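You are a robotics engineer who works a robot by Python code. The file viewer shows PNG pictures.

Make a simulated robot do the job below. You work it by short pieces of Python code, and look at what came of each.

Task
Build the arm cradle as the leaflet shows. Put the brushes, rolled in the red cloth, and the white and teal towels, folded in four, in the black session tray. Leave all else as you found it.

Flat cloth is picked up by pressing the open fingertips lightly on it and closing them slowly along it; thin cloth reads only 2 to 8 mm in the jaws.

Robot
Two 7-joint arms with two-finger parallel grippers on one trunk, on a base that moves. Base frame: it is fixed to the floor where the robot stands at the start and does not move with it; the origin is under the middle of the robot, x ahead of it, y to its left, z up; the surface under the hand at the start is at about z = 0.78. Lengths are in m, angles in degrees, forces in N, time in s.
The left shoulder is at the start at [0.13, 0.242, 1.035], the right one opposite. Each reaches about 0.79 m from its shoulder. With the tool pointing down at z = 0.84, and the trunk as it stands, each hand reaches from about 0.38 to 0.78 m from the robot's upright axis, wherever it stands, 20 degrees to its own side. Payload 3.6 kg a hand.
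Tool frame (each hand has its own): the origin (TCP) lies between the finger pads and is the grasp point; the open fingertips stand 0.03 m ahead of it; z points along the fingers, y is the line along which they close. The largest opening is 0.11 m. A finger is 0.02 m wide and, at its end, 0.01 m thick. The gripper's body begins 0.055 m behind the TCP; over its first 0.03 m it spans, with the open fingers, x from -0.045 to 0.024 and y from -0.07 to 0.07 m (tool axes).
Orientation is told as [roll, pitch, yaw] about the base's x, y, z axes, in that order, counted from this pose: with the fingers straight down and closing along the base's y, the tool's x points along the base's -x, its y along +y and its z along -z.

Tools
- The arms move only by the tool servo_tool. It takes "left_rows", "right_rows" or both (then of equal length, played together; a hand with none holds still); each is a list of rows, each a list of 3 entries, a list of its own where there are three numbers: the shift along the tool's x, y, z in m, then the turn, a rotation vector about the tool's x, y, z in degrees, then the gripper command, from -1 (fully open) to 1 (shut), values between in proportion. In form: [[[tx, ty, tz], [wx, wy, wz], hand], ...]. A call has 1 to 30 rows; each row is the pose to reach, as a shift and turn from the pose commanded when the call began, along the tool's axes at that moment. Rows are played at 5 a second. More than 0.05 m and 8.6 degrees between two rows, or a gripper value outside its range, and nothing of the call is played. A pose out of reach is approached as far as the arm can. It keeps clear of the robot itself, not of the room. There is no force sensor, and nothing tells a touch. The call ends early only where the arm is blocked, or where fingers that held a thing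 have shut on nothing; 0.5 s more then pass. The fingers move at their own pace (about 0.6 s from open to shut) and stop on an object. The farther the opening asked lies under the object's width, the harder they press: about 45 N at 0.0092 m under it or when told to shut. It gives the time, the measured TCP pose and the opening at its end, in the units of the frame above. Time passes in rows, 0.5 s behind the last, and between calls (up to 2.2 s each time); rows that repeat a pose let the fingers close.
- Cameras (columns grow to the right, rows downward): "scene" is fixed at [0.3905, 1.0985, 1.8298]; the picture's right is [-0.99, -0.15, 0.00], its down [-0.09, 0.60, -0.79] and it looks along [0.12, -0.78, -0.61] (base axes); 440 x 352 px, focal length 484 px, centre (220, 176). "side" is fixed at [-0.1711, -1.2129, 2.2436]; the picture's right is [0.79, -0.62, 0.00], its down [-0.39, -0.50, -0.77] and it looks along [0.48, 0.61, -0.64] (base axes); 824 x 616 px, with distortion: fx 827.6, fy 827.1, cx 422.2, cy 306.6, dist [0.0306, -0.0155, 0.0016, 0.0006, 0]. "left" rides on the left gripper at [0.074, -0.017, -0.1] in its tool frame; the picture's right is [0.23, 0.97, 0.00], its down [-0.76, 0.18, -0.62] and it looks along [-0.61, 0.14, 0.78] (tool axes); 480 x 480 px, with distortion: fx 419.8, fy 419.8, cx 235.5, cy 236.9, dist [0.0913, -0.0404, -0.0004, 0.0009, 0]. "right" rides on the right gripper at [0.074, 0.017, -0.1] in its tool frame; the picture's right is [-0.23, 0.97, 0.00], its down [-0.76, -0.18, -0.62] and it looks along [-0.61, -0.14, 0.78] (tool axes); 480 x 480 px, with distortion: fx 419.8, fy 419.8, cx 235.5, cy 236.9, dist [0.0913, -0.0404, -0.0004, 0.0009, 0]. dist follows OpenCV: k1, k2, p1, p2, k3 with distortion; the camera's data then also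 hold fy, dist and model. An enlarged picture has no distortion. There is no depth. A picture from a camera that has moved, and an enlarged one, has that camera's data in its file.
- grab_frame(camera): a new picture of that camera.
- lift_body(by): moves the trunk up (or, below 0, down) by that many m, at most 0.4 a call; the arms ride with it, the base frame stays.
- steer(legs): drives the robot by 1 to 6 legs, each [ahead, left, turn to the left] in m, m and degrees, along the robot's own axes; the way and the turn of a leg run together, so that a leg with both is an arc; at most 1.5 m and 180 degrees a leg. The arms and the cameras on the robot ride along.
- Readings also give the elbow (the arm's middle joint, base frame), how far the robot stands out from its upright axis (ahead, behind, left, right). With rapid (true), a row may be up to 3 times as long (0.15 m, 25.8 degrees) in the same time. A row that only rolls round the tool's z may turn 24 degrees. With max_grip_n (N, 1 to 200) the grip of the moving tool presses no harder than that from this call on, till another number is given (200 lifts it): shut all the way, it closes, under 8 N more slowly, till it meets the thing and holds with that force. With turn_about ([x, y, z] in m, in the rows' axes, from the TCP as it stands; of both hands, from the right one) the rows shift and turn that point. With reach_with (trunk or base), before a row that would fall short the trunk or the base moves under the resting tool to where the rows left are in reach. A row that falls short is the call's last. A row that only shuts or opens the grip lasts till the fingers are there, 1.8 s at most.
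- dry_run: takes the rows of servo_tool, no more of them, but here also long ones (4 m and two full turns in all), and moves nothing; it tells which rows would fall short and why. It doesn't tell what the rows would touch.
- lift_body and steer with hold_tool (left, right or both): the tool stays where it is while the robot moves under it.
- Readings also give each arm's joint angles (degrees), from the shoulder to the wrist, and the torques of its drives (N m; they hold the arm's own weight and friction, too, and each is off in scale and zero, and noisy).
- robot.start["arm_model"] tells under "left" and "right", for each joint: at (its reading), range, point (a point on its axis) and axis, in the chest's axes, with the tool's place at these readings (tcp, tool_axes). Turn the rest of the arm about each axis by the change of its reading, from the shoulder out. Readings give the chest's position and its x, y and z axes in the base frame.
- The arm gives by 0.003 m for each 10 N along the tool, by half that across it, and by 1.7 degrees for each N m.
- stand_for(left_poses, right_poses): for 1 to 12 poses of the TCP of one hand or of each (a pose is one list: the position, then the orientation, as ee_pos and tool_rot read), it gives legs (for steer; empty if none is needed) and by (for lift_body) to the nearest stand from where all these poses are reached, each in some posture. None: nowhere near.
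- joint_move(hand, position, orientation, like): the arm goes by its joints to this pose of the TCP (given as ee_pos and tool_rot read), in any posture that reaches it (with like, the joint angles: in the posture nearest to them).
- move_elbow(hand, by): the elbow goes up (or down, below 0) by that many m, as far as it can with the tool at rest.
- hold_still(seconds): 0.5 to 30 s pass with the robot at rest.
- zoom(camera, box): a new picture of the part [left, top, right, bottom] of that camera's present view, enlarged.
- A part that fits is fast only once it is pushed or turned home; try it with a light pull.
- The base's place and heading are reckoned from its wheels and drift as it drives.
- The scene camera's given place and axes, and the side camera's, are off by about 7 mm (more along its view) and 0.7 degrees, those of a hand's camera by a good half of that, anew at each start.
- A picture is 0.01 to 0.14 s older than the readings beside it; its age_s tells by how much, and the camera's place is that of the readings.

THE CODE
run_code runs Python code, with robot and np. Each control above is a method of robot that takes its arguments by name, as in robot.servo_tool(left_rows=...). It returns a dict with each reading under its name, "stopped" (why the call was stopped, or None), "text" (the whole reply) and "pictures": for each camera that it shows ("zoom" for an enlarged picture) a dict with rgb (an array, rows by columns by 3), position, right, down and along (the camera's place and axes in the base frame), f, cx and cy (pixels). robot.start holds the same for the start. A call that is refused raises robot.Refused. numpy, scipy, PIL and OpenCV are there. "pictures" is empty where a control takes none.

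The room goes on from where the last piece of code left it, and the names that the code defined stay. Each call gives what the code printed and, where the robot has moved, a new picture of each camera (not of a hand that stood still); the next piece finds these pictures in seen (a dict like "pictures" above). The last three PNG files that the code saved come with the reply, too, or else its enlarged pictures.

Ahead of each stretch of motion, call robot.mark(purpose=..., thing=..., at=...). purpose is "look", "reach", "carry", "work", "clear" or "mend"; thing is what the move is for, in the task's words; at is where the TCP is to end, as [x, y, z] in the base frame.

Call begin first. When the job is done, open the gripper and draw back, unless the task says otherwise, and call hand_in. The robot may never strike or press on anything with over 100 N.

Request:
begin()

```text
The code runs in /workdir/runs/start0.
time: 0.0
left_ee_pos: [0.4246, 0.3114, 1.0047]
left_tool_rot: [-0.3, -0.2, 0.2]
left_finger_gap: 0.1099
left_joint angles: [162.4, 66.8, -120.3, 122.2, 158.4, -119.8, 92.5]
left_joint torques: [7.66, -6.76, 6.81, -3.04, 0.08, -0.01, 0.12]
left_elbow: [0.2259, 0.519, 1.1449]
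right_ee_pos: [0.443, -0.116, 1.007]
right_tool_rot: [0.0, -0.2, -0.2]
right_finger_gap: 0.1099
right_joint angles: [140.9, 34.3, -96.3, 114.6, -95.9, 110.0, -136.5]
right_joint torques: [11.12, -0.24, 7.36, -3.85, -0.18, -0.02, 0.1]
right_elbow: [0.361, -0.3938, 1.1811]
trunk travel left (down, up): [-0.154, 0.609]
robot x, y, heading: [0.0004, 0.0001, 0.1]
stands out: [0.5, 0.27, 0.59, 0.46]
chest position: [0.1115, 0.0, 1.0403]
chest axes: [[0.9513, 0.0, -0.3084], [0.0, 1.0, -0.0001], [0.3084, 0.0001, 0.9513]]
at 0 s; pictures: scene, right, left, side
```

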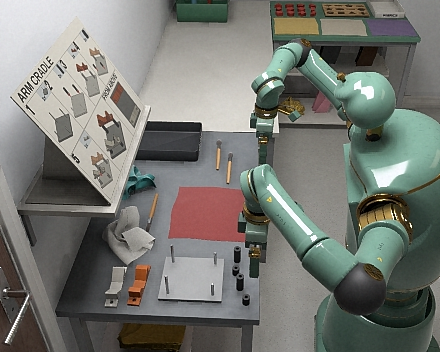

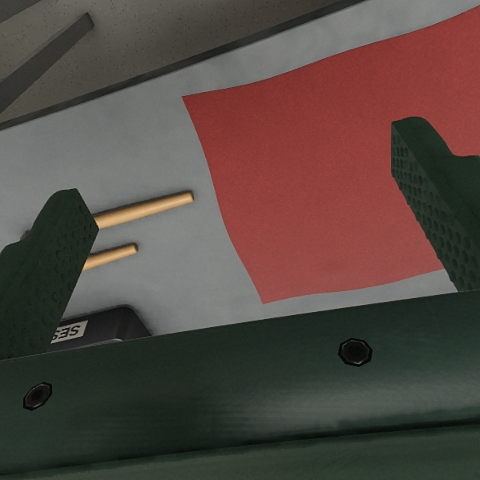

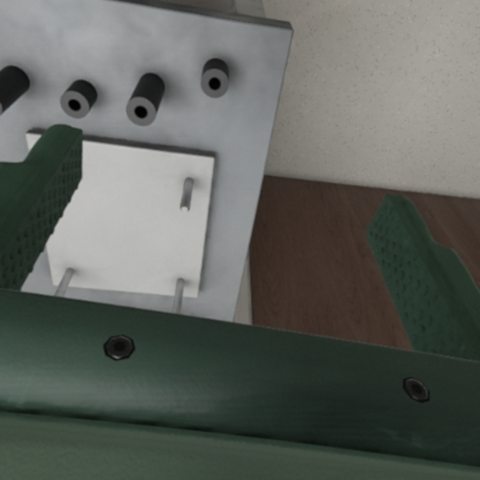

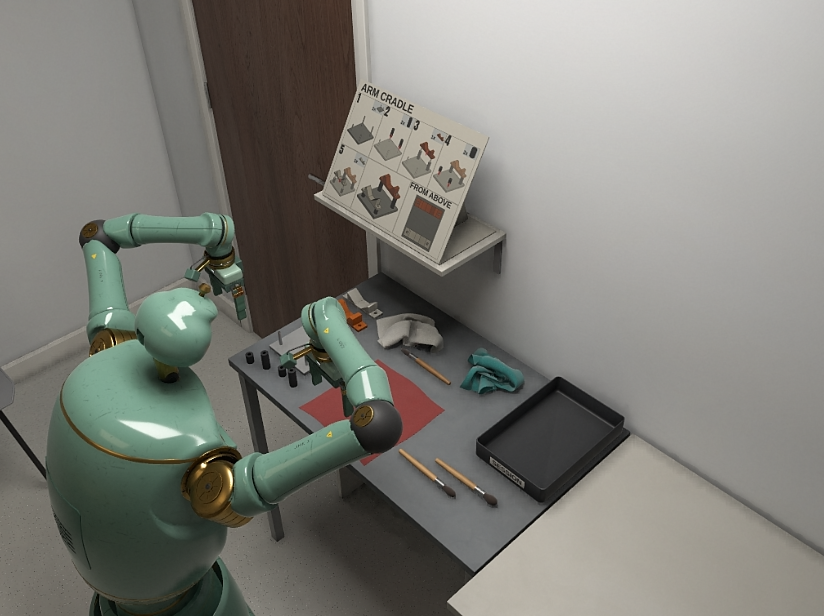

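```python
from PIL import Image
import json
def save(p,name):
    Image.fromarray(np.asarray(p['rgb'] if isinstance(p,dict) else p).astype('uint8')).save(name)
r=robot.zoom(camera='side',box=[320,75,500,270]); save(r['pictures']['zoom'],'a.png')
print(r['text'])
r=robot.zoom(camera='scene',box=[0,10,150,220]); save(r['pictures']['zoom'],'b.png')
r=robot.zoom(camera='scene',box=[80,190,270,330]); save(r['pictures']['zoom'],'c.png')
print({k:v for k,v in r['pictures']['zoom'].items() if k!='rgb'}, r['pictures']['zoom']['rgb'].shape)
print(robot.start.keys())
print(robot.start['arm_model'])
```

```text
3.15 times; it has an f, cx and cy of its own
{'position': array([0.3905, 1.0985, 1.8298]), 'right': array([-0.9889, -0.1486,  0.    ]), 'down': array([-0.0905,  0.602 , -0.7934]), 'along': array([ 0.1179, -0.7846, -0.6087]), 'f': 1119.8, 'cx': 324.2, 'cy': -18.5, 'age_s': 0.048} (352, 440, 3)
dict_keys(['stopped', 'text', 'time', 'left_ee_pos', 'left_tool_rot', 'left_finger_gap', 'left_joint angles', 'left_joint torques', 'left_elbow', 'right_ee_pos', 'right_tool_rot', 'right_finger_gap', 'right_joint angles', 'right_joint torques', 'right_elbow', 'trunk travel left (down, up)', 'robot x, y, heading', 'stands out', 'chest position', 'chest axes', 'pictures', 'arm_model'])
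{'left': {'at': [162.43, 66.85, -120.27, 122.18, 158.36, -119.76, 92.54], 'range': [[-66.0, 170.0], [-23.0, 147.0], [-147.0, 147.0], [2.0, 144.0], [-164.0, 164.0], [-164.0, 164.0], [-172.0, 172.0]], 'point': [[0.0193, 0.1736, 0.0001], [0.0193, 0.2416, 0.0001], [0.0304, 0.3277, 0.0352], [0.0772, 0.5186, 0.1348], [0.1416, 0.4644, 0.1823], [0.2486, 0.3122, 0.2435], [0.2658, 0.3119, 0.1912]], 'axis': [[0.0, -1.0, -0.0001], [-0.9536, -0.0001, 0.3012], [-0.1184, -0.9194, -0.375], [0.6839, 0.1983, -0.7021], [-0.5462, 0.7771, -0.3126], [-0.9781, 0.0384, 0.2044], [-0.3126, 0.0054, 0.9499]], 'slides': [False, False, False, False, False, False, False], 'tcp': [0.308, 0.3111, 0.063], 'tool_axes': [[-0.9499, -0.0032, -0.3126], [-0.0014, 1.0, -0.0061], [0.3126, -0.0054, -0.9499]]}, 'right': {'at': [140.92, 34.34, -96.27, 114.6, -95.87, 110.0, -136.52], 'range': [[-66.0, 170.0], [-23.0, 147.0], [-147.0, 147.0], [2.0, 144.0], [-164.0, 164.0], [-164.0, 164.0], [-172.0, 172.0]], 'point': [[0.0193, -0.1738, 0.0001], [0.0193, -0.2418, 0.0001], [0.068, -0.2946, 0.0601], [0.1943, -0.3939, 0.2109], [0.2302, -0.3084, 0.2384], [0.2658, -0.1163, 0.2514], [0.2829, -0.1163, 0.1992]], 'axis': [[0.0, -1.0, -0.0001], [0.7767, 0.0001, -0.6299], [0.5202, -0.5641, 0.6413], [-0.7332, 0.0901, 0.674], [0.1817, 0.9811, 0.0664], [-0.4087, 0.6302, -0.6602], [0.3116, 0.0002, -0.9502]], 'slides': [False, False, False, False, False, False, False], 'tcp': [0.325, -0.1162, 0.0709], 'tool_axes': [[-0.9502, 0.003, -0.3116], [0.0027, 1.0, 0.0012], [0.3116, 0.0002, -0.9502]]}}
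at 0 s; pictures: a.png, b.png, c.png
```

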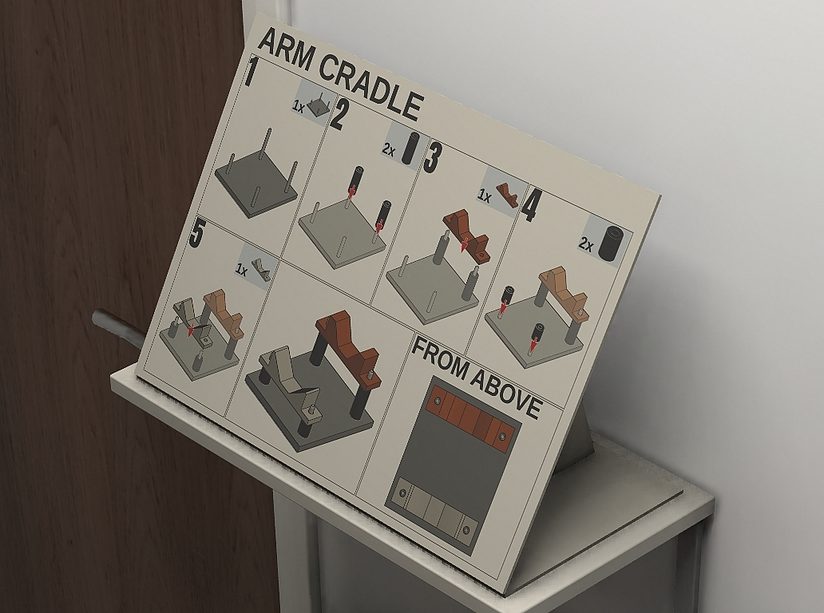

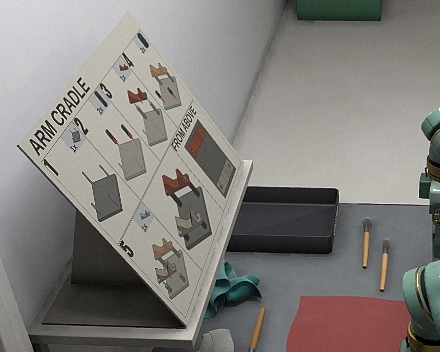

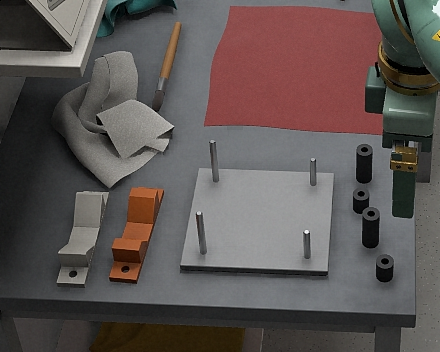

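```python
r=robot.zoom(camera='side',box=[345,88,485,193]); save(r['pictures']['zoom'],'a.png')
r=robot.zoom(camera='side',box=[322,148,462,253]); save(r['pictures']['zoom'],'b.png')
r=robot.zoom(camera='side',box=[230,270,400,400]); save(r['pictures']['zoom'],'c.png')
```

```text
at 0 s; pictures: a.png, b.png, c.png
```

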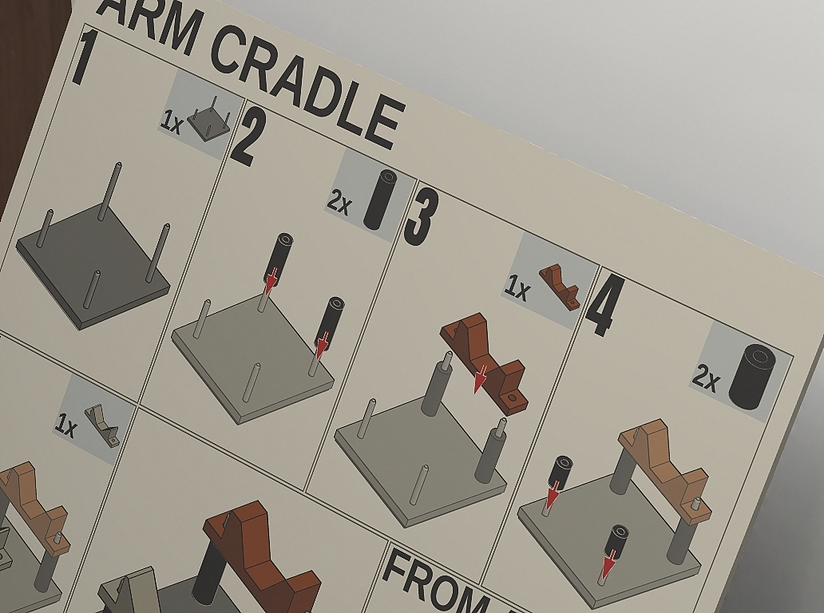

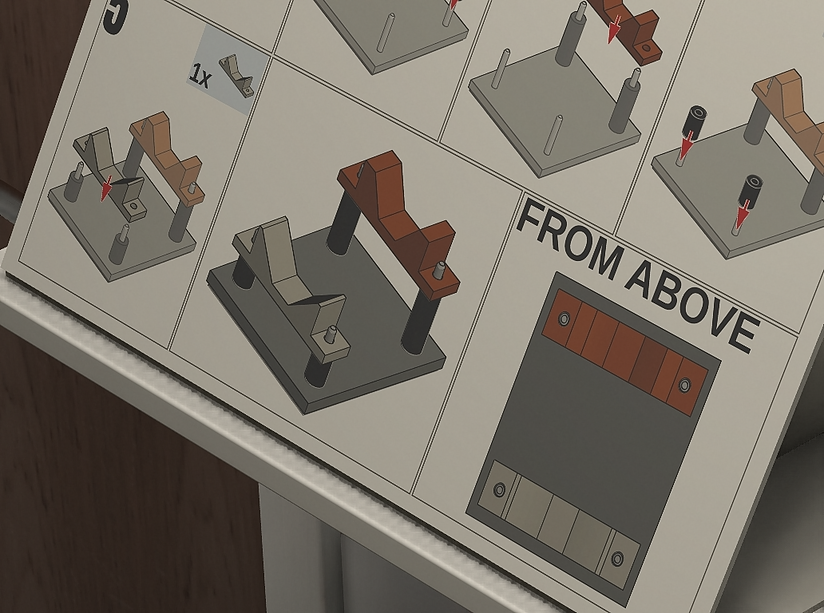

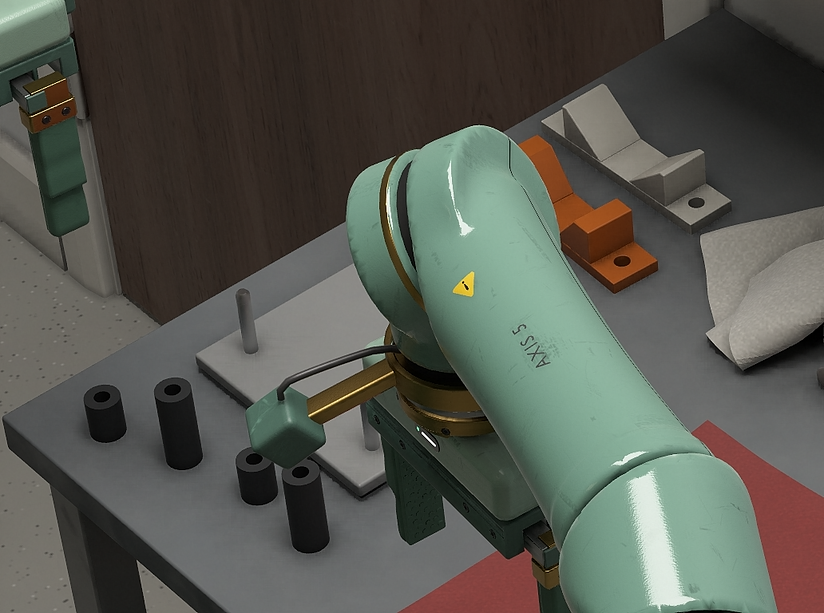

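```python
r=robot.zoom(camera='side',box=[360,295,540,425]); save(r['pictures']['zoom'],'a.png')
r=robot.zoom(camera='side',box=[380,360,650,560]); save(r['pictures']['zoom'],'b.png')
r=robot.zoom(camera='scene',box=[90,150,200,280]); save(r['pictures']['zoom'],'c.png')
```

```text
at 0 s; pictures: a.png, b.png, c.png
```

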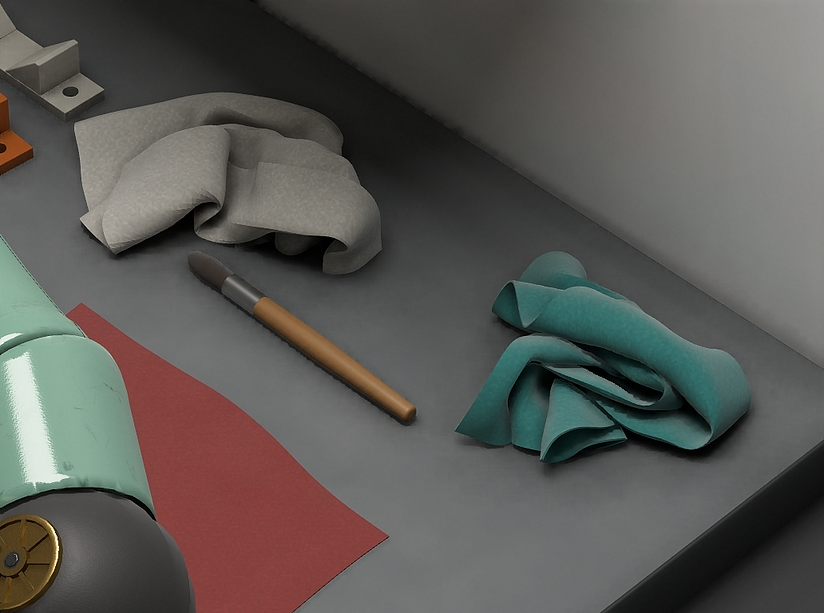

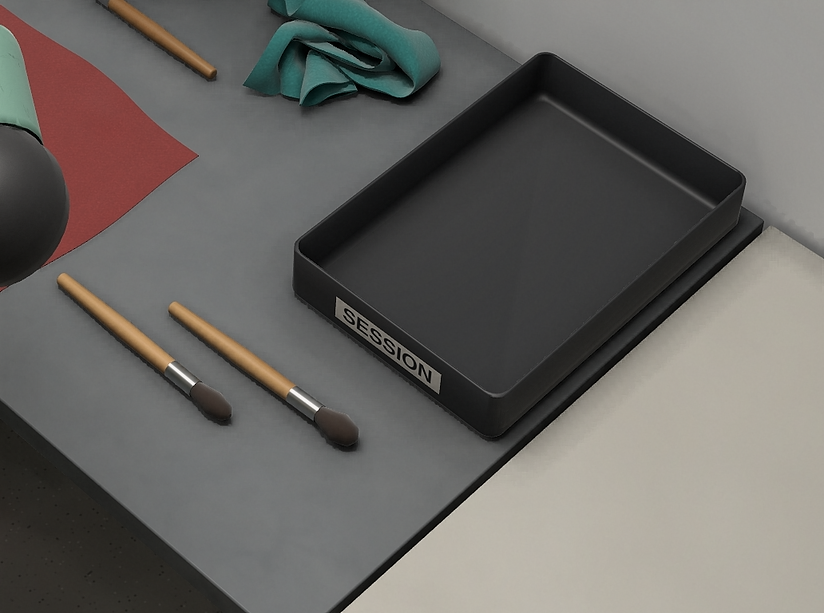

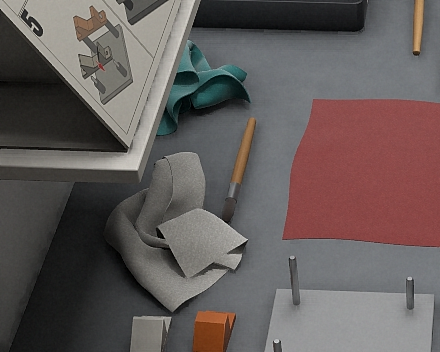

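```python
import cv2
from scipy.spatial.transform import Rotation as Rot
def Kd(p):
    K=np.array([[p['f'],0,p['cx']],[0,p.get('fy',p['f']),p['cy']],[0,0,1.]])
    d=np.array(p.get('dist',[0,0,0,0,0]),float)
    return K,d
def Rc(p): return np.array([p['right'],p['down'],p['along']],float)
def ray(p,uv):
    K,d=Kd(p)
    n=cv2.undistortPoints(np.array([[uv]],float),K,d)[0,0]
    v=Rc(p).T@np.array([n[0],n[1],1.]); return np.array(p['position'],float),v/np.linalg.norm(v)
def onz(p,uv,z):
    o,v=ray(p,uv); return o+v*(z-o[2])/v[2]
def proj(p,X):
    K,d=Kd(p); X=np.atleast_2d(np.array(X,float))
    c=(X-np.array(p['position']))@Rc(p).T
    x=c[:,0]/c[:,2]; y=c[:,1]/c[:,2]; r2=x*x+y*y
    rad=1+d[0]*r2+d[1]*r2*r2+d[4]*r2**3
    xd=x*rad+2*d[2]*x*y+d[3]*(r2+2*x*x); yd=y*rad+d[2]*(r2+2*y*y)+2*d[3]*x*y
    out=np.stack([K[0,0]*xd+K[0,2],K[1,1]*yd+K[1,2]],1)
    out[(c[:,2]<=0)|(r2>1.5)]=-1e4
    return out
def tri(*obs):
    A=np.zeros((3,3));b=np.zeros(3);rs=[]
    for p,uv in obs:
        o,v=ray(p,uv);M=np.eye(3)-np.outer(v,v);A+=M;b+=M@o;rs.append((M,o))
    X=np.linalg.solve(A,b)
    return X,[round(float(np.linalg.norm(M@(X-o))),4) for M,o in rs]
def ortho(p,xr,yr,z,res=0.001,grid=0.05):
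    # image: up = +x, left = +y
    xs=np.arange(xr[1],xr[0],-res); ys=np.arange(yr[1],yr[0],-res)
    Y,X=np.meshgrid(ys,xs)
    P=np.stack([X.ravel(),Y.ravel(),np.full(X.size,z)],1)
    uv=proj(p,P).astype('float32').reshape(len(xs),len(ys),2)
    im=cv2.remap(np.asarray(p['rgb']).astype('uint8'),uv[...,0],uv[...,1],cv2.INTER_CUBIC)
    im=np.ascontiguousarray(im)
    if grid:
        ov=im.copy()
        for x in np.arange(np.ceil(xr[0]/grid)*grid,xr[1],grid):
            r=int(round((xr[1]-x)/res)); cv2.line(ov,(0,r),(im.shape[1],r),(255,255,0),1)
        for y in np.arange(np.ceil(yr[0]/grid)*grid,yr[1],grid):
            c=int(round((yr[1]-y)/res)); cv2.line(ov,(c,0),(c,im.shape[0]),(255,255,0),1)
        im=cv2.addWeighted(ov,0.25,im,0.75,0)
        for x in np.arange(np.ceil(xr[0]/grid)*grid,xr[1],grid):
            r=int(round((xr[1]-x)/res)); cv2.putText(im,'%.2f'%x,(0,r),0,0.38,(255,255,0),1)
        for y in np.arange(np.ceil(yr[0]/grid)*grid,yr[1],grid):
            c=int(round((yr[1]-y)/res)); cv2.putText(im,'%.2f'%y,(c-14,10),0,0.36,(255,255,0),1)
    return im
S0=robot.start['pictures']
print({k:v for k,v in S0['side'].items() if k!='rgb'})
save(ortho(S0['side'],(0.3,1.1),(-0.75,0.5),0.78,0.00125),'a.png')
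save(ortho(S0['scene'],(0.3,1.1),(-0.75,0.5),0.78,0.00125),'b.png')
```

```text
{'position': array([-0.1711, -1.2129,  2.2436]), 'right': array([ 0.7874, -0.6165,  0.    ]), 'down': array([-0.3923, -0.5011, -0.7713]), 'along': array([ 0.4755,  0.6073, -0.6364]), 'f': 827.6, 'cx': 422.2, 'cy': 306.6, 'fy': 827.1, 'dist': array([ 0.0306, -0.0155,  0.0016,  0.0006,  0.    ]), 'model': 'radial', 'age_s': 0.043}
at 0 s; pictures: a.png, b.png
```

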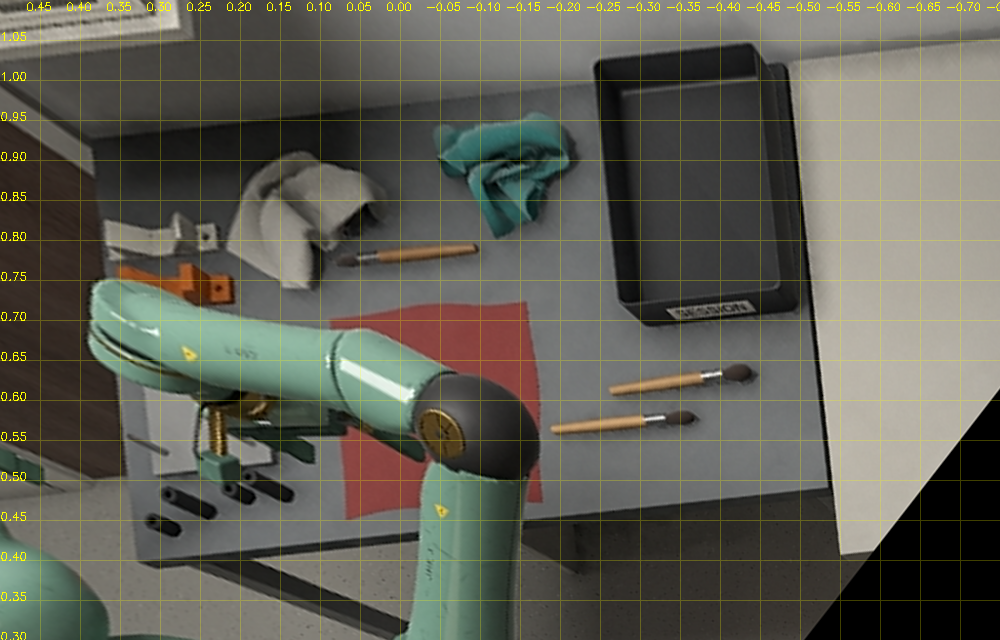

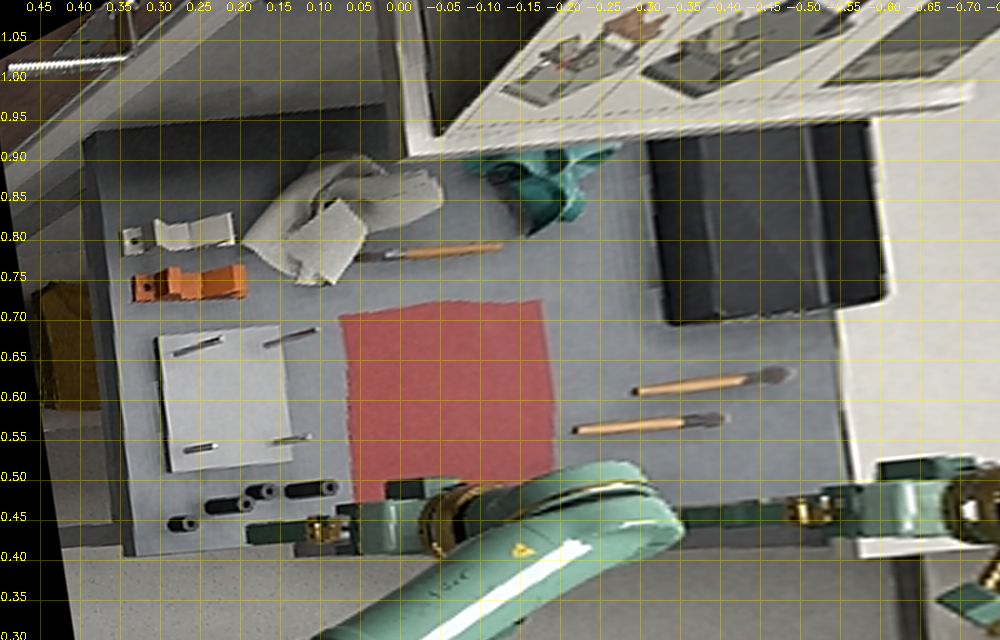

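```python
def Z(cam,box,name=None):
    r=robot.zoom(camera=cam,box=[int(b) for b in box]); p=r['pictures']['zoom']
    if name: save(p,name)
    return p
zl1=Z('left',[0,30,240,270],'a.png')
zl2=Z('left',[20,130,260,330],'b.png')
zs1=Z('scene',[150,232,260,320])
save(cv2.resize(zs1['rgb'],None,fx=2,fy=2,interpolation=cv2.INTER_CUBIC),'c.png')
for p in (zl1,zl2,zs1): print({k:v for k,v in p.items() if k!='rgb'},p['rgb'].shape)
```

```text
{'position': array([0.3507, 0.2943, 1.1053]), 'right': array([-0.2309,  0.973 , -0.0056]), 'down': array([0.7579, 0.1834, 0.6261]), 'along': array([ 0.6102,  0.1403, -0.7797]), 'f': 853.7, 'cx': 469.5, 'cy': 412.6, 'age_s': 0.039} (480, 480, 3)
{'position': array([0.3507, 0.2943, 1.1053]), 'right': array([-0.2309,  0.973 , -0.0056]), 'down': array([0.7579, 0.1834, 0.6261]), 'along': array([ 0.6102,  0.1403, -0.7797]), 'f': 854.0, 'cx': 430.1, 'cy': 253.7, 'age_s': 0.039} (480, 480, 3)
{'position': array([0.3905, 1.0985, 1.8298]), 'right': array([-0.9889, -0.1486,  0.    ]), 'down': array([-0.0905,  0.602 , -0.7934]), 'along': array([ 0.1179, -0.7846, -0.6087]), 'f': 1934.2, 'cx': 280.0, 'cy': -224.0, 'age_s': 0.048} (352, 440, 3)
at 0 s; pictures: a.png, b.png, c.png
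```

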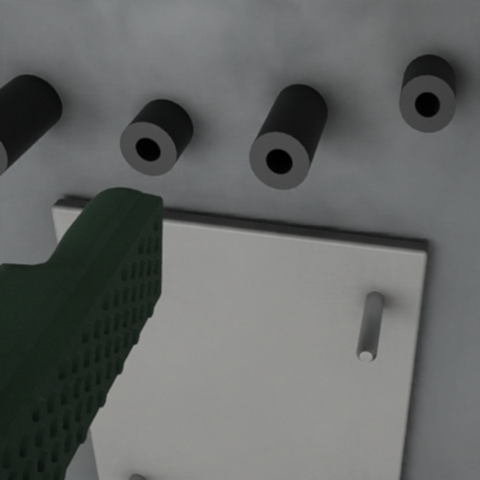

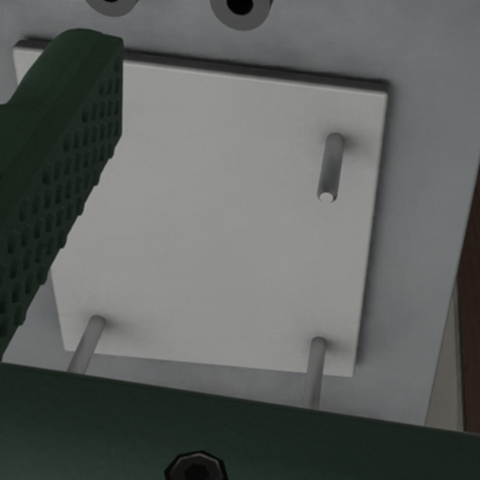

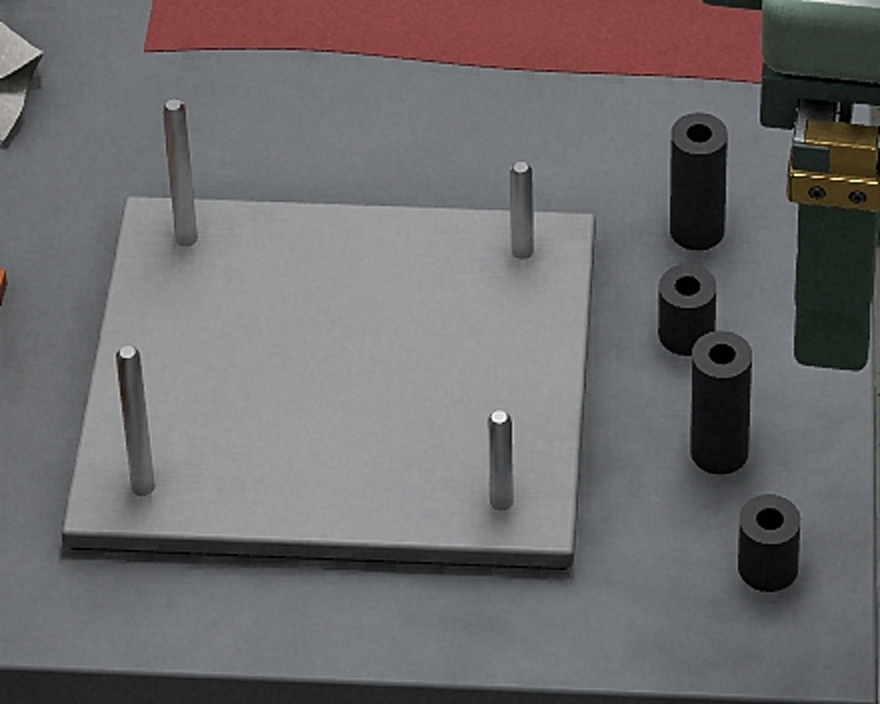

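```python
zd1=Z('side',[230,270,400,400])
zd2=Z('side',[360,295,540,425])
zd3=Z('side',[380,360,650,560])
zs2=Z('scene',[90,150,200,280])
zs3=Z('scene',[95,245,175,315]); save(cv2.resize(zs3['rgb'],None,fx=2,fy=2,interpolation=cv2.INTER_CUBIC),'a.png')
zs4=Z('scene',[135,110,275,222]); save(cv2.resize(zs4['rgb'],None,fx=2,fy=2,interpolation=cv2.INTER_CUBIC),'b.png')
zr1=Z('right',[40,70,320,350]); save(cv2.resize(zr1['rgb'],None,fx=2,fy=2,interpolation=cv2.INTER_CUBIC),'c.png')
h=lambda u,v:(u/2-0.25,v/2-0.25)
pts={
'S1':[(zs1,h(687,286)),(zl1,(148,149)),(zd1,(255,458))],
'L2':[(zs1,h(722,354)),(zl1,(279,161)),(zd1,(172,390))],
'S2':[(zs1,h(769,518)),(zl1,(427,103)),(zd1,(102,396))],
'L1':[(zs1,h(699,133)),(zd1,(301,472))],
'Dtip':[(zs1,h(499,417)),(zl1,(366,356)),(zd1,(242,291))],
'Dbase':[(zs1,h(501,503)),(zl1,(375,300)),(zd1,(250,349))],
'Abase':[(zs1,h(186,240)),(zl2,(97,322))],
'Bbase':[(zs1,h(142,489)),(zl2,(318,344))],
'Pnl':[(zs1,h(573,551)),(zl1,(427,253)),(zd1,(196,356))],
'Pnr':[(zs1,h(594,214)),(zl1,(53,207)),(zd1,(360,488))],
'Pfl':[(zs1,h(63,533)),(zl2,(352,377))],
'Pfr':[(zs1,h(128,197)),(zl2,(65,350))],
}
for k,o in pts.items():
    X,e=tri(*o); print(k,X.round(4),e)
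```

```text
S1 [0.4857 0.1977 0.8058] [0.0083, 0.0122, 0.0079]
L2 [0.4674 0.2475 0.831 ] [0.0076, 0.0124, 0.0092]
S2 [0.4459 0.2921 0.8065] [0.0069, 0.0122, 0.0092]
L1 [0.4831 0.1397 0.8314] [0.002, 0.002]
Dtip [0.5342 0.2883 0.8379] [0.0056, 0.0113, 0.0097]
Dbase [0.5346 0.2883 0.795 ] [0.0055, 0.0118, 0.0098]
Abase [0.6567 0.203  0.8149] [0.002, 0.002]
Bbase [0.6482 0.3072 0.8117] [0.0005, 0.0005]
Pnl [0.5086 0.304  0.7938] [0.0062, 0.0128, 0.0103]
Pnr [0.5246 0.1568 0.7919] [0.0087, 0.0129, 0.0082]
Pfl [0.6697 0.3273 0.8097] [0.0009, 0.0009]
Pfr [0.6813 0.1868 0.8142] [0.0029, 0.0029]
at 0 s; pictures: a.png, b.png, c.png
```

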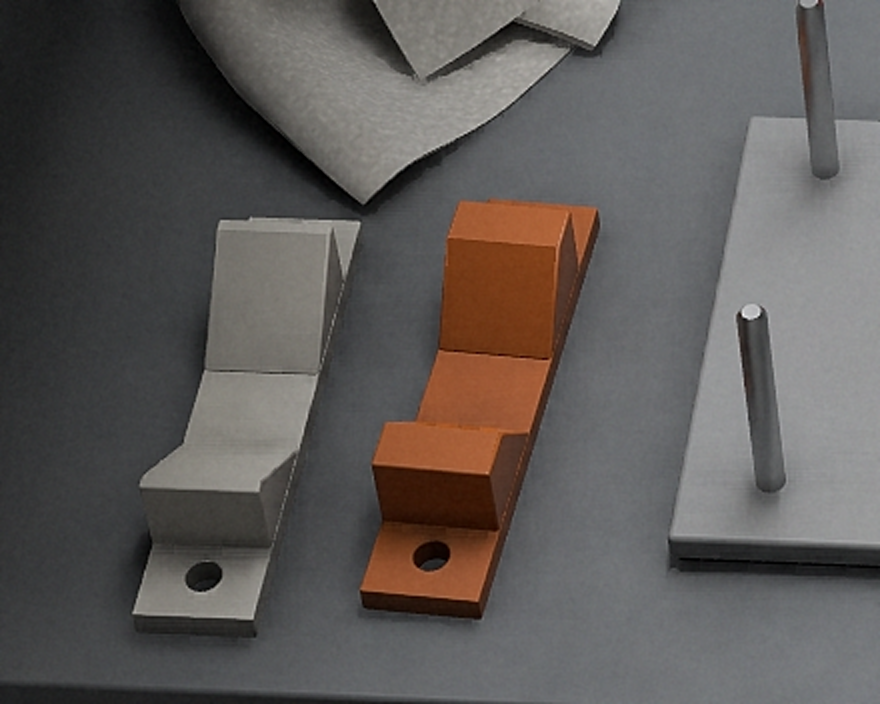

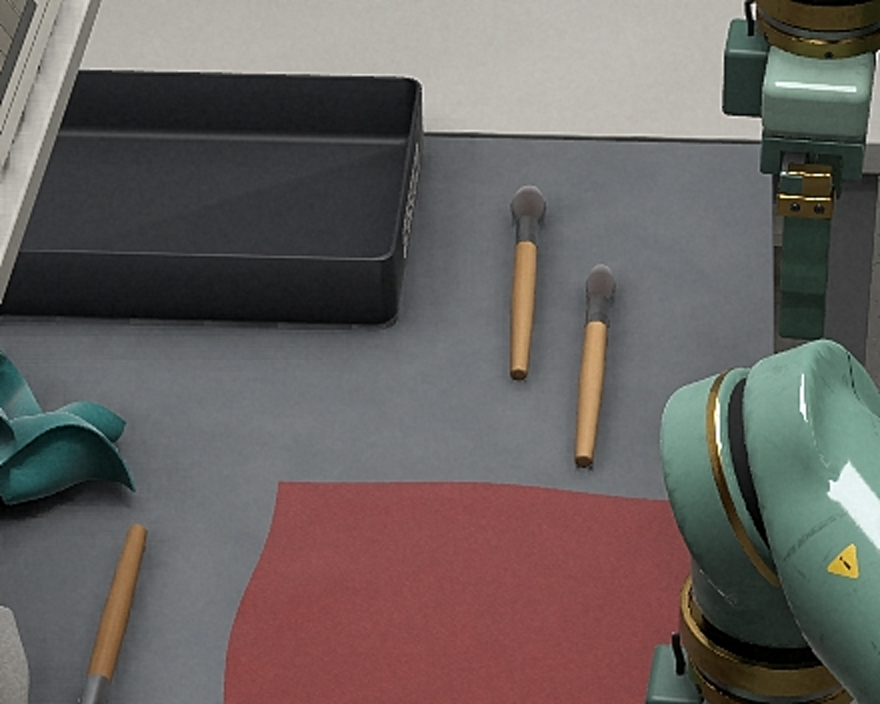

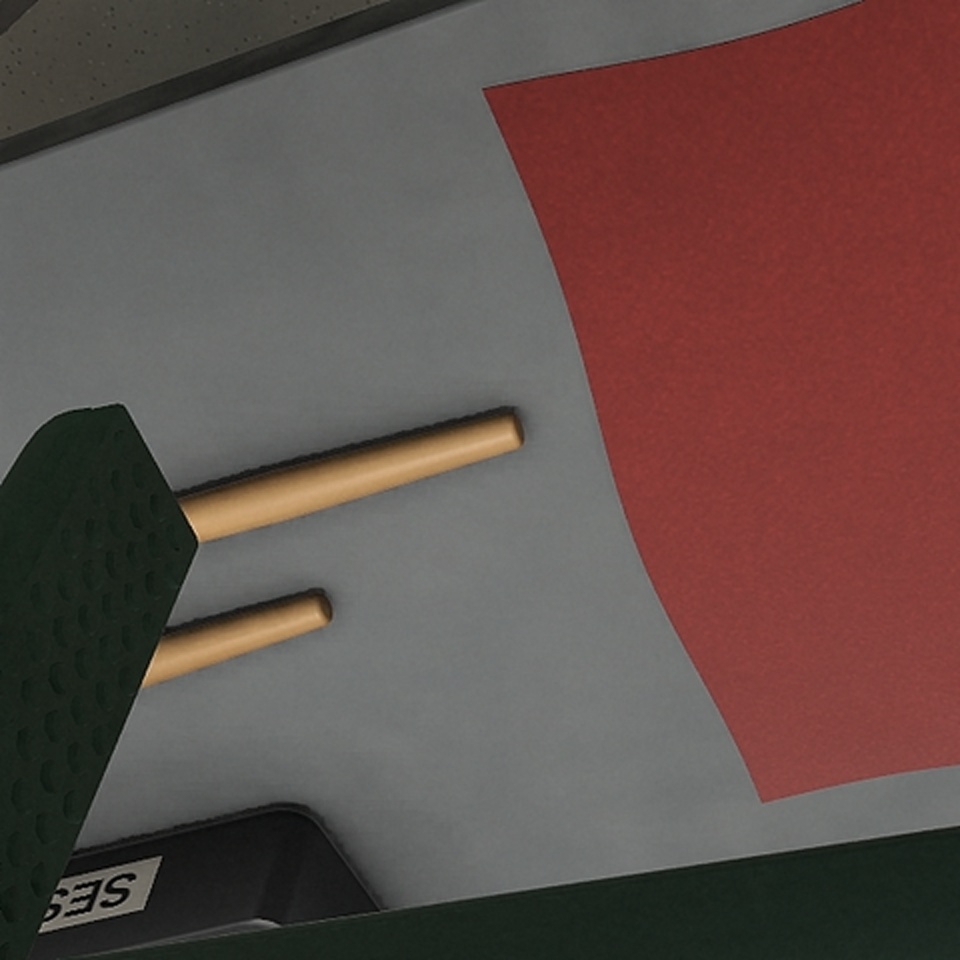

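```python
R0=np.diag([-1.,1,-1])
def Rtool(rpy): return Rot.from_euler('xyz',rpy,degrees=True).as_matrix()@R0
def rpy_of(R): return Rot.from_matrix(R@R0.T).as_euler('xyz',degrees=True)
st=robot.start
def tool2base(r,hand,p): return np.array(r[hand+'_ee_pos'])+np.atleast_2d(p)@Rtool(r[hand+'_tool_rot']).T
def mark_img(p,P,scale=2,col=(255,0,0)):
    im=cv2.resize(np.asarray(p['rgb']).astype('uint8'),None,fx=scale,fy=scale,interpolation=cv2.INTER_CUBIC)
    for u,v in proj(p,P):
        cv2.drawMarker(im,(int(round((u+.5)*scale-.5)),int(round((v+.5)*scale-.5))),col,cv2.MARKER_CROSS,9,1)
    return im
F=np.array([[sx*.01,sy*.055,.03] for sy in(-1,1) for sx in (1,-1)])
zf={}
zf['l1']=Z('left',[20,100,140,220]); zf['l2']=Z('left',[340,170,460,290])
zf['r1']=Z('right',[20,160,140,280]); zf['r2']=Z('right',[350,90,470,210])
g=lambda k,hd:cv2.convertScaleAbs(mark_img(zf[k],tool2base(st,hd,F),1),alpha=1.8)
save(np.vstack([np.hstack([g('l1','left'),g('l2','left')]),np.hstack([g('r1','right'),g('r2','right')])]),'a.png')
F2=np.array([[sx*.01,sy*yy,.03] for sy in(-1,1) for sx in (1,-1) for yy in(.055,.065)])
zf['s']=Z('side',[215,275,350,425]); save(mark_img(zf['s'],np.vstack([tool2base(st,'left',F2),tool2base(st,'right',F2)]),1),'b.png')
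zf['c1']=Z('scene',[225,235,285,283]);zf['c2']=Z('scene',[235,125,295,173])
save(np.hstack([mark_img(zf['c1'],tool2base(st,'left',F2),1),mark_img(zf['c2'],tool2base(st,'right',F2),1)]),'c.png')
for hd in('left','right'):
    p=S0[hd];R=Rtool(st[hd+'_tool_rot'])
    print(R.T@(p['position']-np.array(st[hd+'_ee_pos'])),(Rc(p)@R).round(4))
```

```text
[ 0.07360763 -0.01736979 -0.10076799] [[ 2.275e-01  9.738e-01 -3.000e-04]
 [-7.607e-01  1.775e-01 -6.244e-01]
 [-6.080e-01  1.423e-01  7.811e-01]]
[ 0.07311322  0.01804367 -0.10045582] [[-0.226   0.9742 -0.0012]
 [-0.7615 -0.1775 -0.6234]
 [-0.6075 -0.1399  0.7819]]
at 0 s; pictures: a.png, b.png, c.png
```

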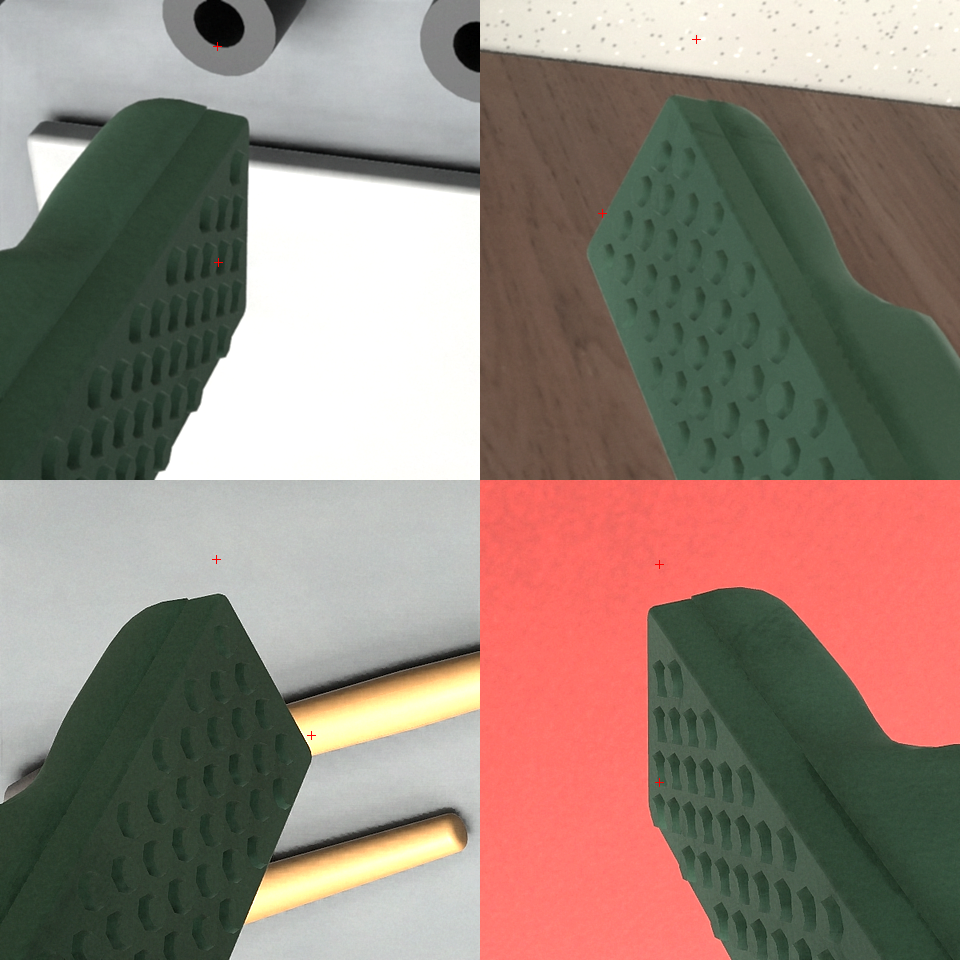

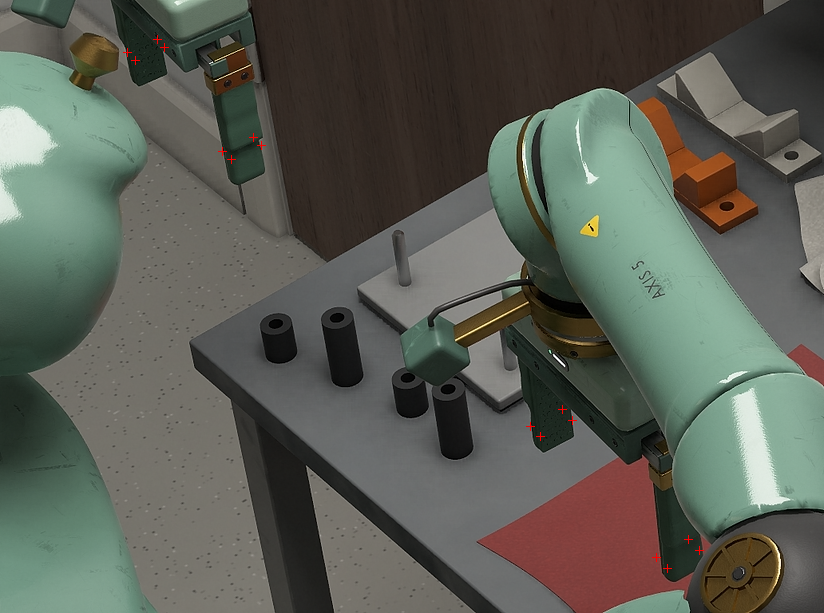

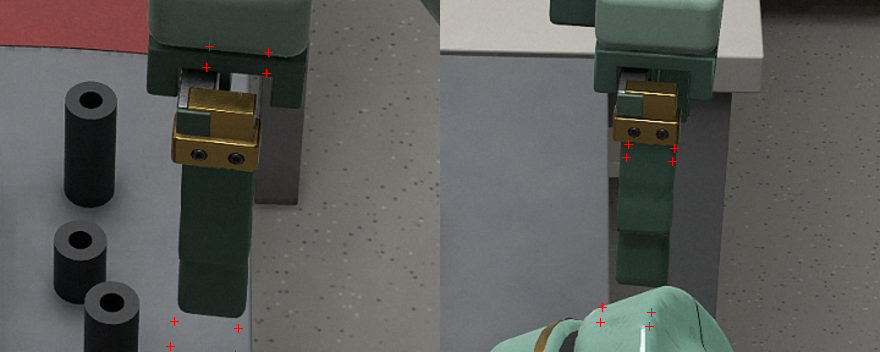

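```python
from scipy.optimize import least_squares
# observation store: (name, cam, pic, uv, viewid); 
OBS=[]; TOOLOBS=[]
def add(name,cam,p,uv,vid=0): OBS.append((name,cam,p,np.array(uv,float),vid))
camof=lambda p:'scene' if abs(p['position'][2]-1.8298)<1e-3 else 'side' if abs(p['position'][2]-2.2436)<1e-3 else None
for k,o in pts.items():
    for p,uv in o: add(k,camof(p) or 'left',p,uv)
add('Atip','scene',zs1,h(175,105));add('Btip','scene',zs1,h(127,352));add('Ctip','scene',zs1,h(520,167));add('Cbase','scene',zs1,h(522,253))
add('Cbase','side',zd1,(373,447))
# red cloth corners, brush ends
add('Rfr','scene',zs4,h(279,482));add('Rfr','right',zr1,h(762,802));add('Rfr','side',zd2,(389,537))
add('Rfl','scene',zs1,h(145,52));add('Rfl','side',zd2,(81,303))
add('b1e','scene',zs4,h(583,462));add('b1e','right',zr1,h(520,426));add('b1e','side',zd3,(61,279))
add('b2e','scene',zs4,h(519,374));add('b2e','right',zr1,h(329,605));add('b2e','side',zd3,(172,307))
add('b3e','scene',zs4,h(138,529));add('b3e','side',zd2,(411,414))
add('Tnl','scene',zs4,h(386,259));add('Tnl','side',zd3,(296,245))
add('Tnr','scene',zs4,h(419,80));add('Tnr','side',zd3,(497,396))
add('Wt','scene',zs3,h(364,205));add('Wt','side',zd2,(75,123))
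add('Onr','scene',zs3,h(600,209));add('Onr','side',zd1,(613,283))
add('Wnr','scene',zs3,h(361,222));add('Wnr','side',zd1,(691,226))
fing=[('left',zf['l1'],(247,117),1,-1),('left',zf['l1'],(246,310),-1,-1),('left',zf['l2'],(192,96),1,1),('left',zf['l2'],(108,254),-1,1),
('right',zf['r1'],(223,114),1,-1),('right',zf['r1'],(311,276),-1,-1),('right',zf['r2'],(169,127),1,1),('right',zf['r2'],(170,328),-1,1)]
FOBS=[(hd,p,np.array(uv,float),sx,sy,0.055,dict(pos=np.array(st[hd+'_ee_pos']),R=Rtool(st[hd+'_tool_rot']))) for hd,p,uv,sx,sy in fing]
CAMS=['scene','side','left','right']
CAL={c:np.zeros(6) for c in CAMS}
def cor(p,cam,c=None,dv=None):
    c=CAL[cam] if c is None else c
    q=dict(p);R=Rc(p)
    U,_,Vt=np.linalg.svd(R);R=U@Vt
    q['position']=np.array(p['position'])+R.T@c[:3]
    if dv is not None: q['position']=q['position']+dv
    R2=Rot.from_rotvec(c[3:]).as_matrix()@R
    q['right'],q['down'],q['along']=R2
    return q
LEVEL=[['Pnl','Pnr','Pfl','Pfr','Abase','Bbase','Cbase','Dbase'],['L1','L2'],['S1','S2'],['Atip','Btip'],['Ctip','Dtip'],['Rfr','Rfl'],['b1e','b2e','b3e'],['Tnl','Tnr']]
VERT=[('Atip','Abase'),('Btip','Bbase'),('Ctip','Cbase'),('Dtip','Dbase')]
PT={}
def BA(verbose=True):
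    names=sorted({o[0] for o in OBS}); views=sorted({(o[1],o[4]) for o in OBS if o[1] in('left','right')})
    X0=[]
    for n in names:
        if n in PT: X0.append(PT[n]);continue
        oo=[(cor(o[2],o[1]),o[3]) for o in OBS if o[0]==n]
        X0.append(tri(*oo)[0] if len(oo)>1 else onz(*oo[0],0.84))
    x0=np.r_[np.concatenate([CAL[c] for c in CAMS]),0.009,np.zeros(3*len(views)),np.ravel(X0)]
    nv=len(views)
    def unpack(x):
        return {c:x[6*i:6*i+6] for i,c in enumerate(CAMS)},x[24],{v:x[25+3*i:28+3*i] for i,v in enumerate(views)},{n:x[25+3*nv+3*i:28+3*nv+3*i] for i,n in enumerate(names)}
    def res(x,det=False):
        C,w,V,P=unpack(x);r=[];cache={}
        for n,cam,p,uv,vid in OBS:
            if id(p) not in cache: cache[id(p)]=cor(p,cam,C[cam],V.get((cam,vid)))
            e=(proj(cache[id(p)],P[n])[0]-uv); s=1.2 if cam in('scene','side') else 1.5
            if det and np.abs(e).max()>2.5: print(n,cam,vid,e.round(1))
            r+=list(e/s)
        for hd,p,uv,sx,sy,hg,T in FOBS:
            e=proj(cor(p,hd,C[hd]),T['pos']+T['R']@np.array([sx*w,sy*hg,0.03]))[0]-uv
            if det: print('f',hd,e.round(1))
            r+=list(e/4)
        for c in CAMS:
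            k=1 if c in('scene','side') else .6
            r+=list(C[c][:3]/(0.006*k))+list(C[c][3:]/np.radians(0.5*k))
        for hd in('left','right'):
            vv=[V[v] for v in views if v[0]==hd]; m=np.mean(vv,0)
            r+=list(m/(0.0005 if hd=='left' else 0.003))
            for v in vv: r+=list((v-m)/0.001)
        for g_ in LEVEL:
            g_=[n for n in g_ if n in P]
            if len(g_)>1:
                z=np.array([P[n][2] for n in g_]); r+=list((z-z.mean())/0.0005)
        for a,b in VERT: r+=list((P[a]-P[b])[:2]/0.0005)
        r.append((P['Rfr'][2]-0.781)/0.01)
        return np.array(r)
    s=least_squares(res,x0,x_scale=0.001,loss='soft_l1')
    C,w,V,P=unpack(s.x);CAL.update(C);PT.update(P)
    if verbose:
        res(s.x,True);print('cost',s.cost,'w',w)
        for c in CAMS: print(c,(C[c][:3]*1000).round(1),np.degrees(C[c][3:]).round(2))
        print({k:(v*1000).round(1) for k,v in V.items()})
        for n in names: print(n,P[n].round(4))
    return V
V=BA()
sc=cor(S0['scene'],'scene');sd=cor(S0['side'],'side')
print('shelf FL',tri((sc,(115,207)),(sd,(315,193))),'FR',tri((sc,(150,107)),(sd,(441,267))))
```

```text
f left [0.4 0.4]
f left [-2.   0.8]
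f left [ 0.7 -0.5]
f left [ 0.7 -1. ]
f right [ 0.  -0.5]
f right [ 0.3 -0.5]
f right [0.1 0.4]
f right [-0.   0.2]
cost 16.13037643523796 w 0.009450862397347354
scene [ 1.6  0.6 -3.8] [ 0.46  0.24 -0.13]
side [-1.4 -2.6  2.8] [-0.14  0.02 -0.79]
left [-1.  -1.6 -5.3] [-0.87 -0.27  0.01]
right [ 0.4 -2.4 -1.5] [-0.02  0.05  0.07]
{('left', 0): array([ 0. ,  0. , -0.1]), ('right', 0): array([-1.1, -2. ,  2.9])}
Abase [0.6654 0.1977 0.7929]
Atip [0.6653 0.1977 0.8608]
Bbase [0.6552 0.3073 0.7927]
Btip [0.6552 0.3072 0.8609]
Cbase [0.546  0.1867 0.7927]
Ctip [0.5461 0.1867 0.8365]
Dbase [0.5354 0.2962 0.7931]
Dtip [0.5354 0.2961 0.8364]
L1 [0.4872 0.1569 0.8317]
L2 [0.4672 0.2552 0.8317]
Onr [0.726  0.2184 0.7894]
Pfl [0.6763 0.3287 0.7925]
Pfr [0.6905 0.1813 0.7928]
Pnl [0.5091 0.3122 0.7927]
Pnr [0.5238 0.1649 0.7926]
Rfl [0.7049 0.0989 0.782 ]
Rfr [ 0.7243 -0.1499  0.782 ]
S1 [0.485  0.2055 0.807 ]
S2 [0.4456 0.3002 0.8071]
Tnl [ 0.6925 -0.2989  0.8309]
Tnr [ 0.7087 -0.4904  0.8311]
Wnr [0.7911 0.2322 0.7883]
Wt [0.7927 0.2243 0.7861]
b1e [ 0.5614 -0.1846  0.7867]
b2e [ 0.6086 -0.2573  0.7866]
b3e [ 0.7887 -0.0909  0.787 ]
shelf FL (array([0.72885059, 0.37084063, 1.14437043]), [0.0009, 0.0009]) FR (array([ 0.77486293, -0.06770355,  1.13845634]), [0.0034, 0.0034])
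at 0 s; pictures: none, as the robot has not moved
```

```python
from scipy.spatial.transform import Slerp
LAST=dict(st)
CMD={hd:dict(p=np.array(st[hd+'_ee_pos'],float),R=Rtool(st[hd+'_tool_rot']),gap=0.11) for hd in('left','right')}
def asR(o):
    o=np.array(o,float); return o if o.shape==(3,3) else Rtool(o)
def ang(Ra,Rb): return np.degrees(np.linalg.norm(Rot.from_matrix(Ra.T@Rb).as_rotvec()))
def W(p=None,o=None,gap=None,n=None,v=None): return dict(p=p,o=o,gap=gap,n=n,v=v)
def plan(hd,wps,v=0.04,w=7.5,start=None):
    c=start or CMD[hd]; p,R,g=c['p'].copy(),c['R'].copy(),c['gap']; out=[]
    for i,wp in enumerate(wps):
        p2=p if wp['p'] is None else np.array(wp['p'],float); R2=R if wp['o'] is None else asR(wp['o']); g2=g if wp['gap'] is None else wp['gap']
        n=wp['n'] or max(1,int(np.ceil(max(np.linalg.norm(p2-p)/(wp['v'] or v),ang(R,R2)/w)-1e-6)))
        rv=Rot.from_matrix(R.T@R2).as_rotvec()
        for k in range(1,n+1):
            s=k/n; out.append((p+(p2-p)*s,R@Rot.from_rotvec(rv*s).as_matrix(),g+(g2-g)*s))
        p,R,g=p2,R2,g2
    return out
def torows(hd,tr):
    c=CMD[hd]
    return [[(c['R'].T@(p-c['p'])).tolist(),np.degrees(Rot.from_matrix(c['R'].T@R).as_rotvec()).tolist(),float(np.clip(1-g/0.055,-1,1))] for p,R,g in tr]
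def resync(r,hands=('left','right')):
    for hd in hands: CMD[hd]['p']=np.array(r[hd+'_ee_pos'],float);CMD[hd]['R']=Rtool(r[hd+'_tool_rot'])
def show(r,hands=('left','right')):
    for hd in hands:
        print(hd,'pos',r[hd+'_ee_pos'],'err mm',((np.array(r[hd+'_ee_pos'])-CMD[hd]['p'])*1000).round(1),'rot',r[hd+'_tool_rot'],'gap',r[hd+'_finger_gap'],'\n   q',r[hd+'_joint angles'],'tq',r[hd+'_joint torques'],'elb',r[hd+'_elbow'])
    print('t',r['time'],'chest',r['chest position'],'base',r['robot x, y, heading'],'stopped',r['stopped'])
def play(left=None,right=None,quiet=False,**kw):
    global LAST
    T={k:list(t) for k,t in(('left',left),('right',right)) if t}
    n=max(len(t) for t in T.values())
    for t in T.values(): t+=[t[-1]]*(n-len(t))
    nch=int(np.ceil(n/30)); sz=int(np.ceil(n/nch))
    for i in range(0,n,sz):
        r=robot.servo_tool(**{hd+'_rows':torows(hd,t[i:i+sz]) for hd,t in T.items()},**kw); LAST=r
        for hd,t in T.items():
            p,R,g=t[i:i+sz][-1]; CMD[hd].update(p=p.copy(),R=R.copy(),gap=g)
        if r['stopped']:
            print('STOPPED',r['text']); show(r,T.keys()); resync(r,T.keys()); raise RuntimeError('stopped')
    if not quiet: show(r,T.keys())
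    return r
def go(left=None,right=None,v=0.04,w=7.5,**kw):
    return play(plan('left',left,v,w) if left else None,plan('right',right,v,w) if right else None,**kw)
def dry(left=None,right=None):
    a={}
    for hd,wps in(('left',left),('right',right)):
        if wps: a[hd+'_rows']=torows(hd,plan(hd,wps,v=10,w=100))
    r=robot.dry_run(**a); print(r['text']); return r
r=dry(left=[W([0.467,0.255,0.83],[0,0,0]),W([0.487,0.157,0.83]),W([0.665,0.198,0.92]),W([0.74,0.28,0.815],[0,0,90]),W([0.80,0.29,0.815],[0,0,90])]);print(r.keys())
r=dry(left=[W([0.66,0.25,0.92],[0,0,-84]),W([0.74,0.28,0.815]),W([0.80,0.29,0.815])])
for ya in(96,-84):
    print(robot.stand_for(left_poses=[[0.467,0.255,0.83,0,0,0],[0.487,0.157,0.83,0,0,0],[0.665,0.198,0.92,0,0,0],[0.4456,0.3,0.815,0,0,0],[0.80,0.29,0.815,0,0,ya],[0.54,0.24,0.85,0,0,ya]])['text'])
```

```text
left hand would fall short: row 4, 5 (row 4: the arm is stretched; short by 0.014 m and 8.0 degrees; no clear posture reaches the last pose from here; it does with the base 0.1 m ahead and 0.0 to the left and the trunk moved by -0.15; with reach_with the robot looks for a place from which the rows are in reach)
dict_keys(['stopped', 'text', 'left hand would fall short', 'pictures'])
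left hand would fall short: row 2, 3 (row 2: the arm is stretched; short by 0.012 m and 0.0 degrees; no clear posture reaches the last pose from here; it does with the base 0.1 m ahead and 0.0 to the left and the trunk moved by -0.15; with reach_with the robot looks for a place from which the rows are in reach)
legs: [[0.3, 0.0, 0.0]]
by: 0.2
legs: [[0.3, 0.0, 0.0]]
by: 0.2
at 0 s; pictures: scene, side
```

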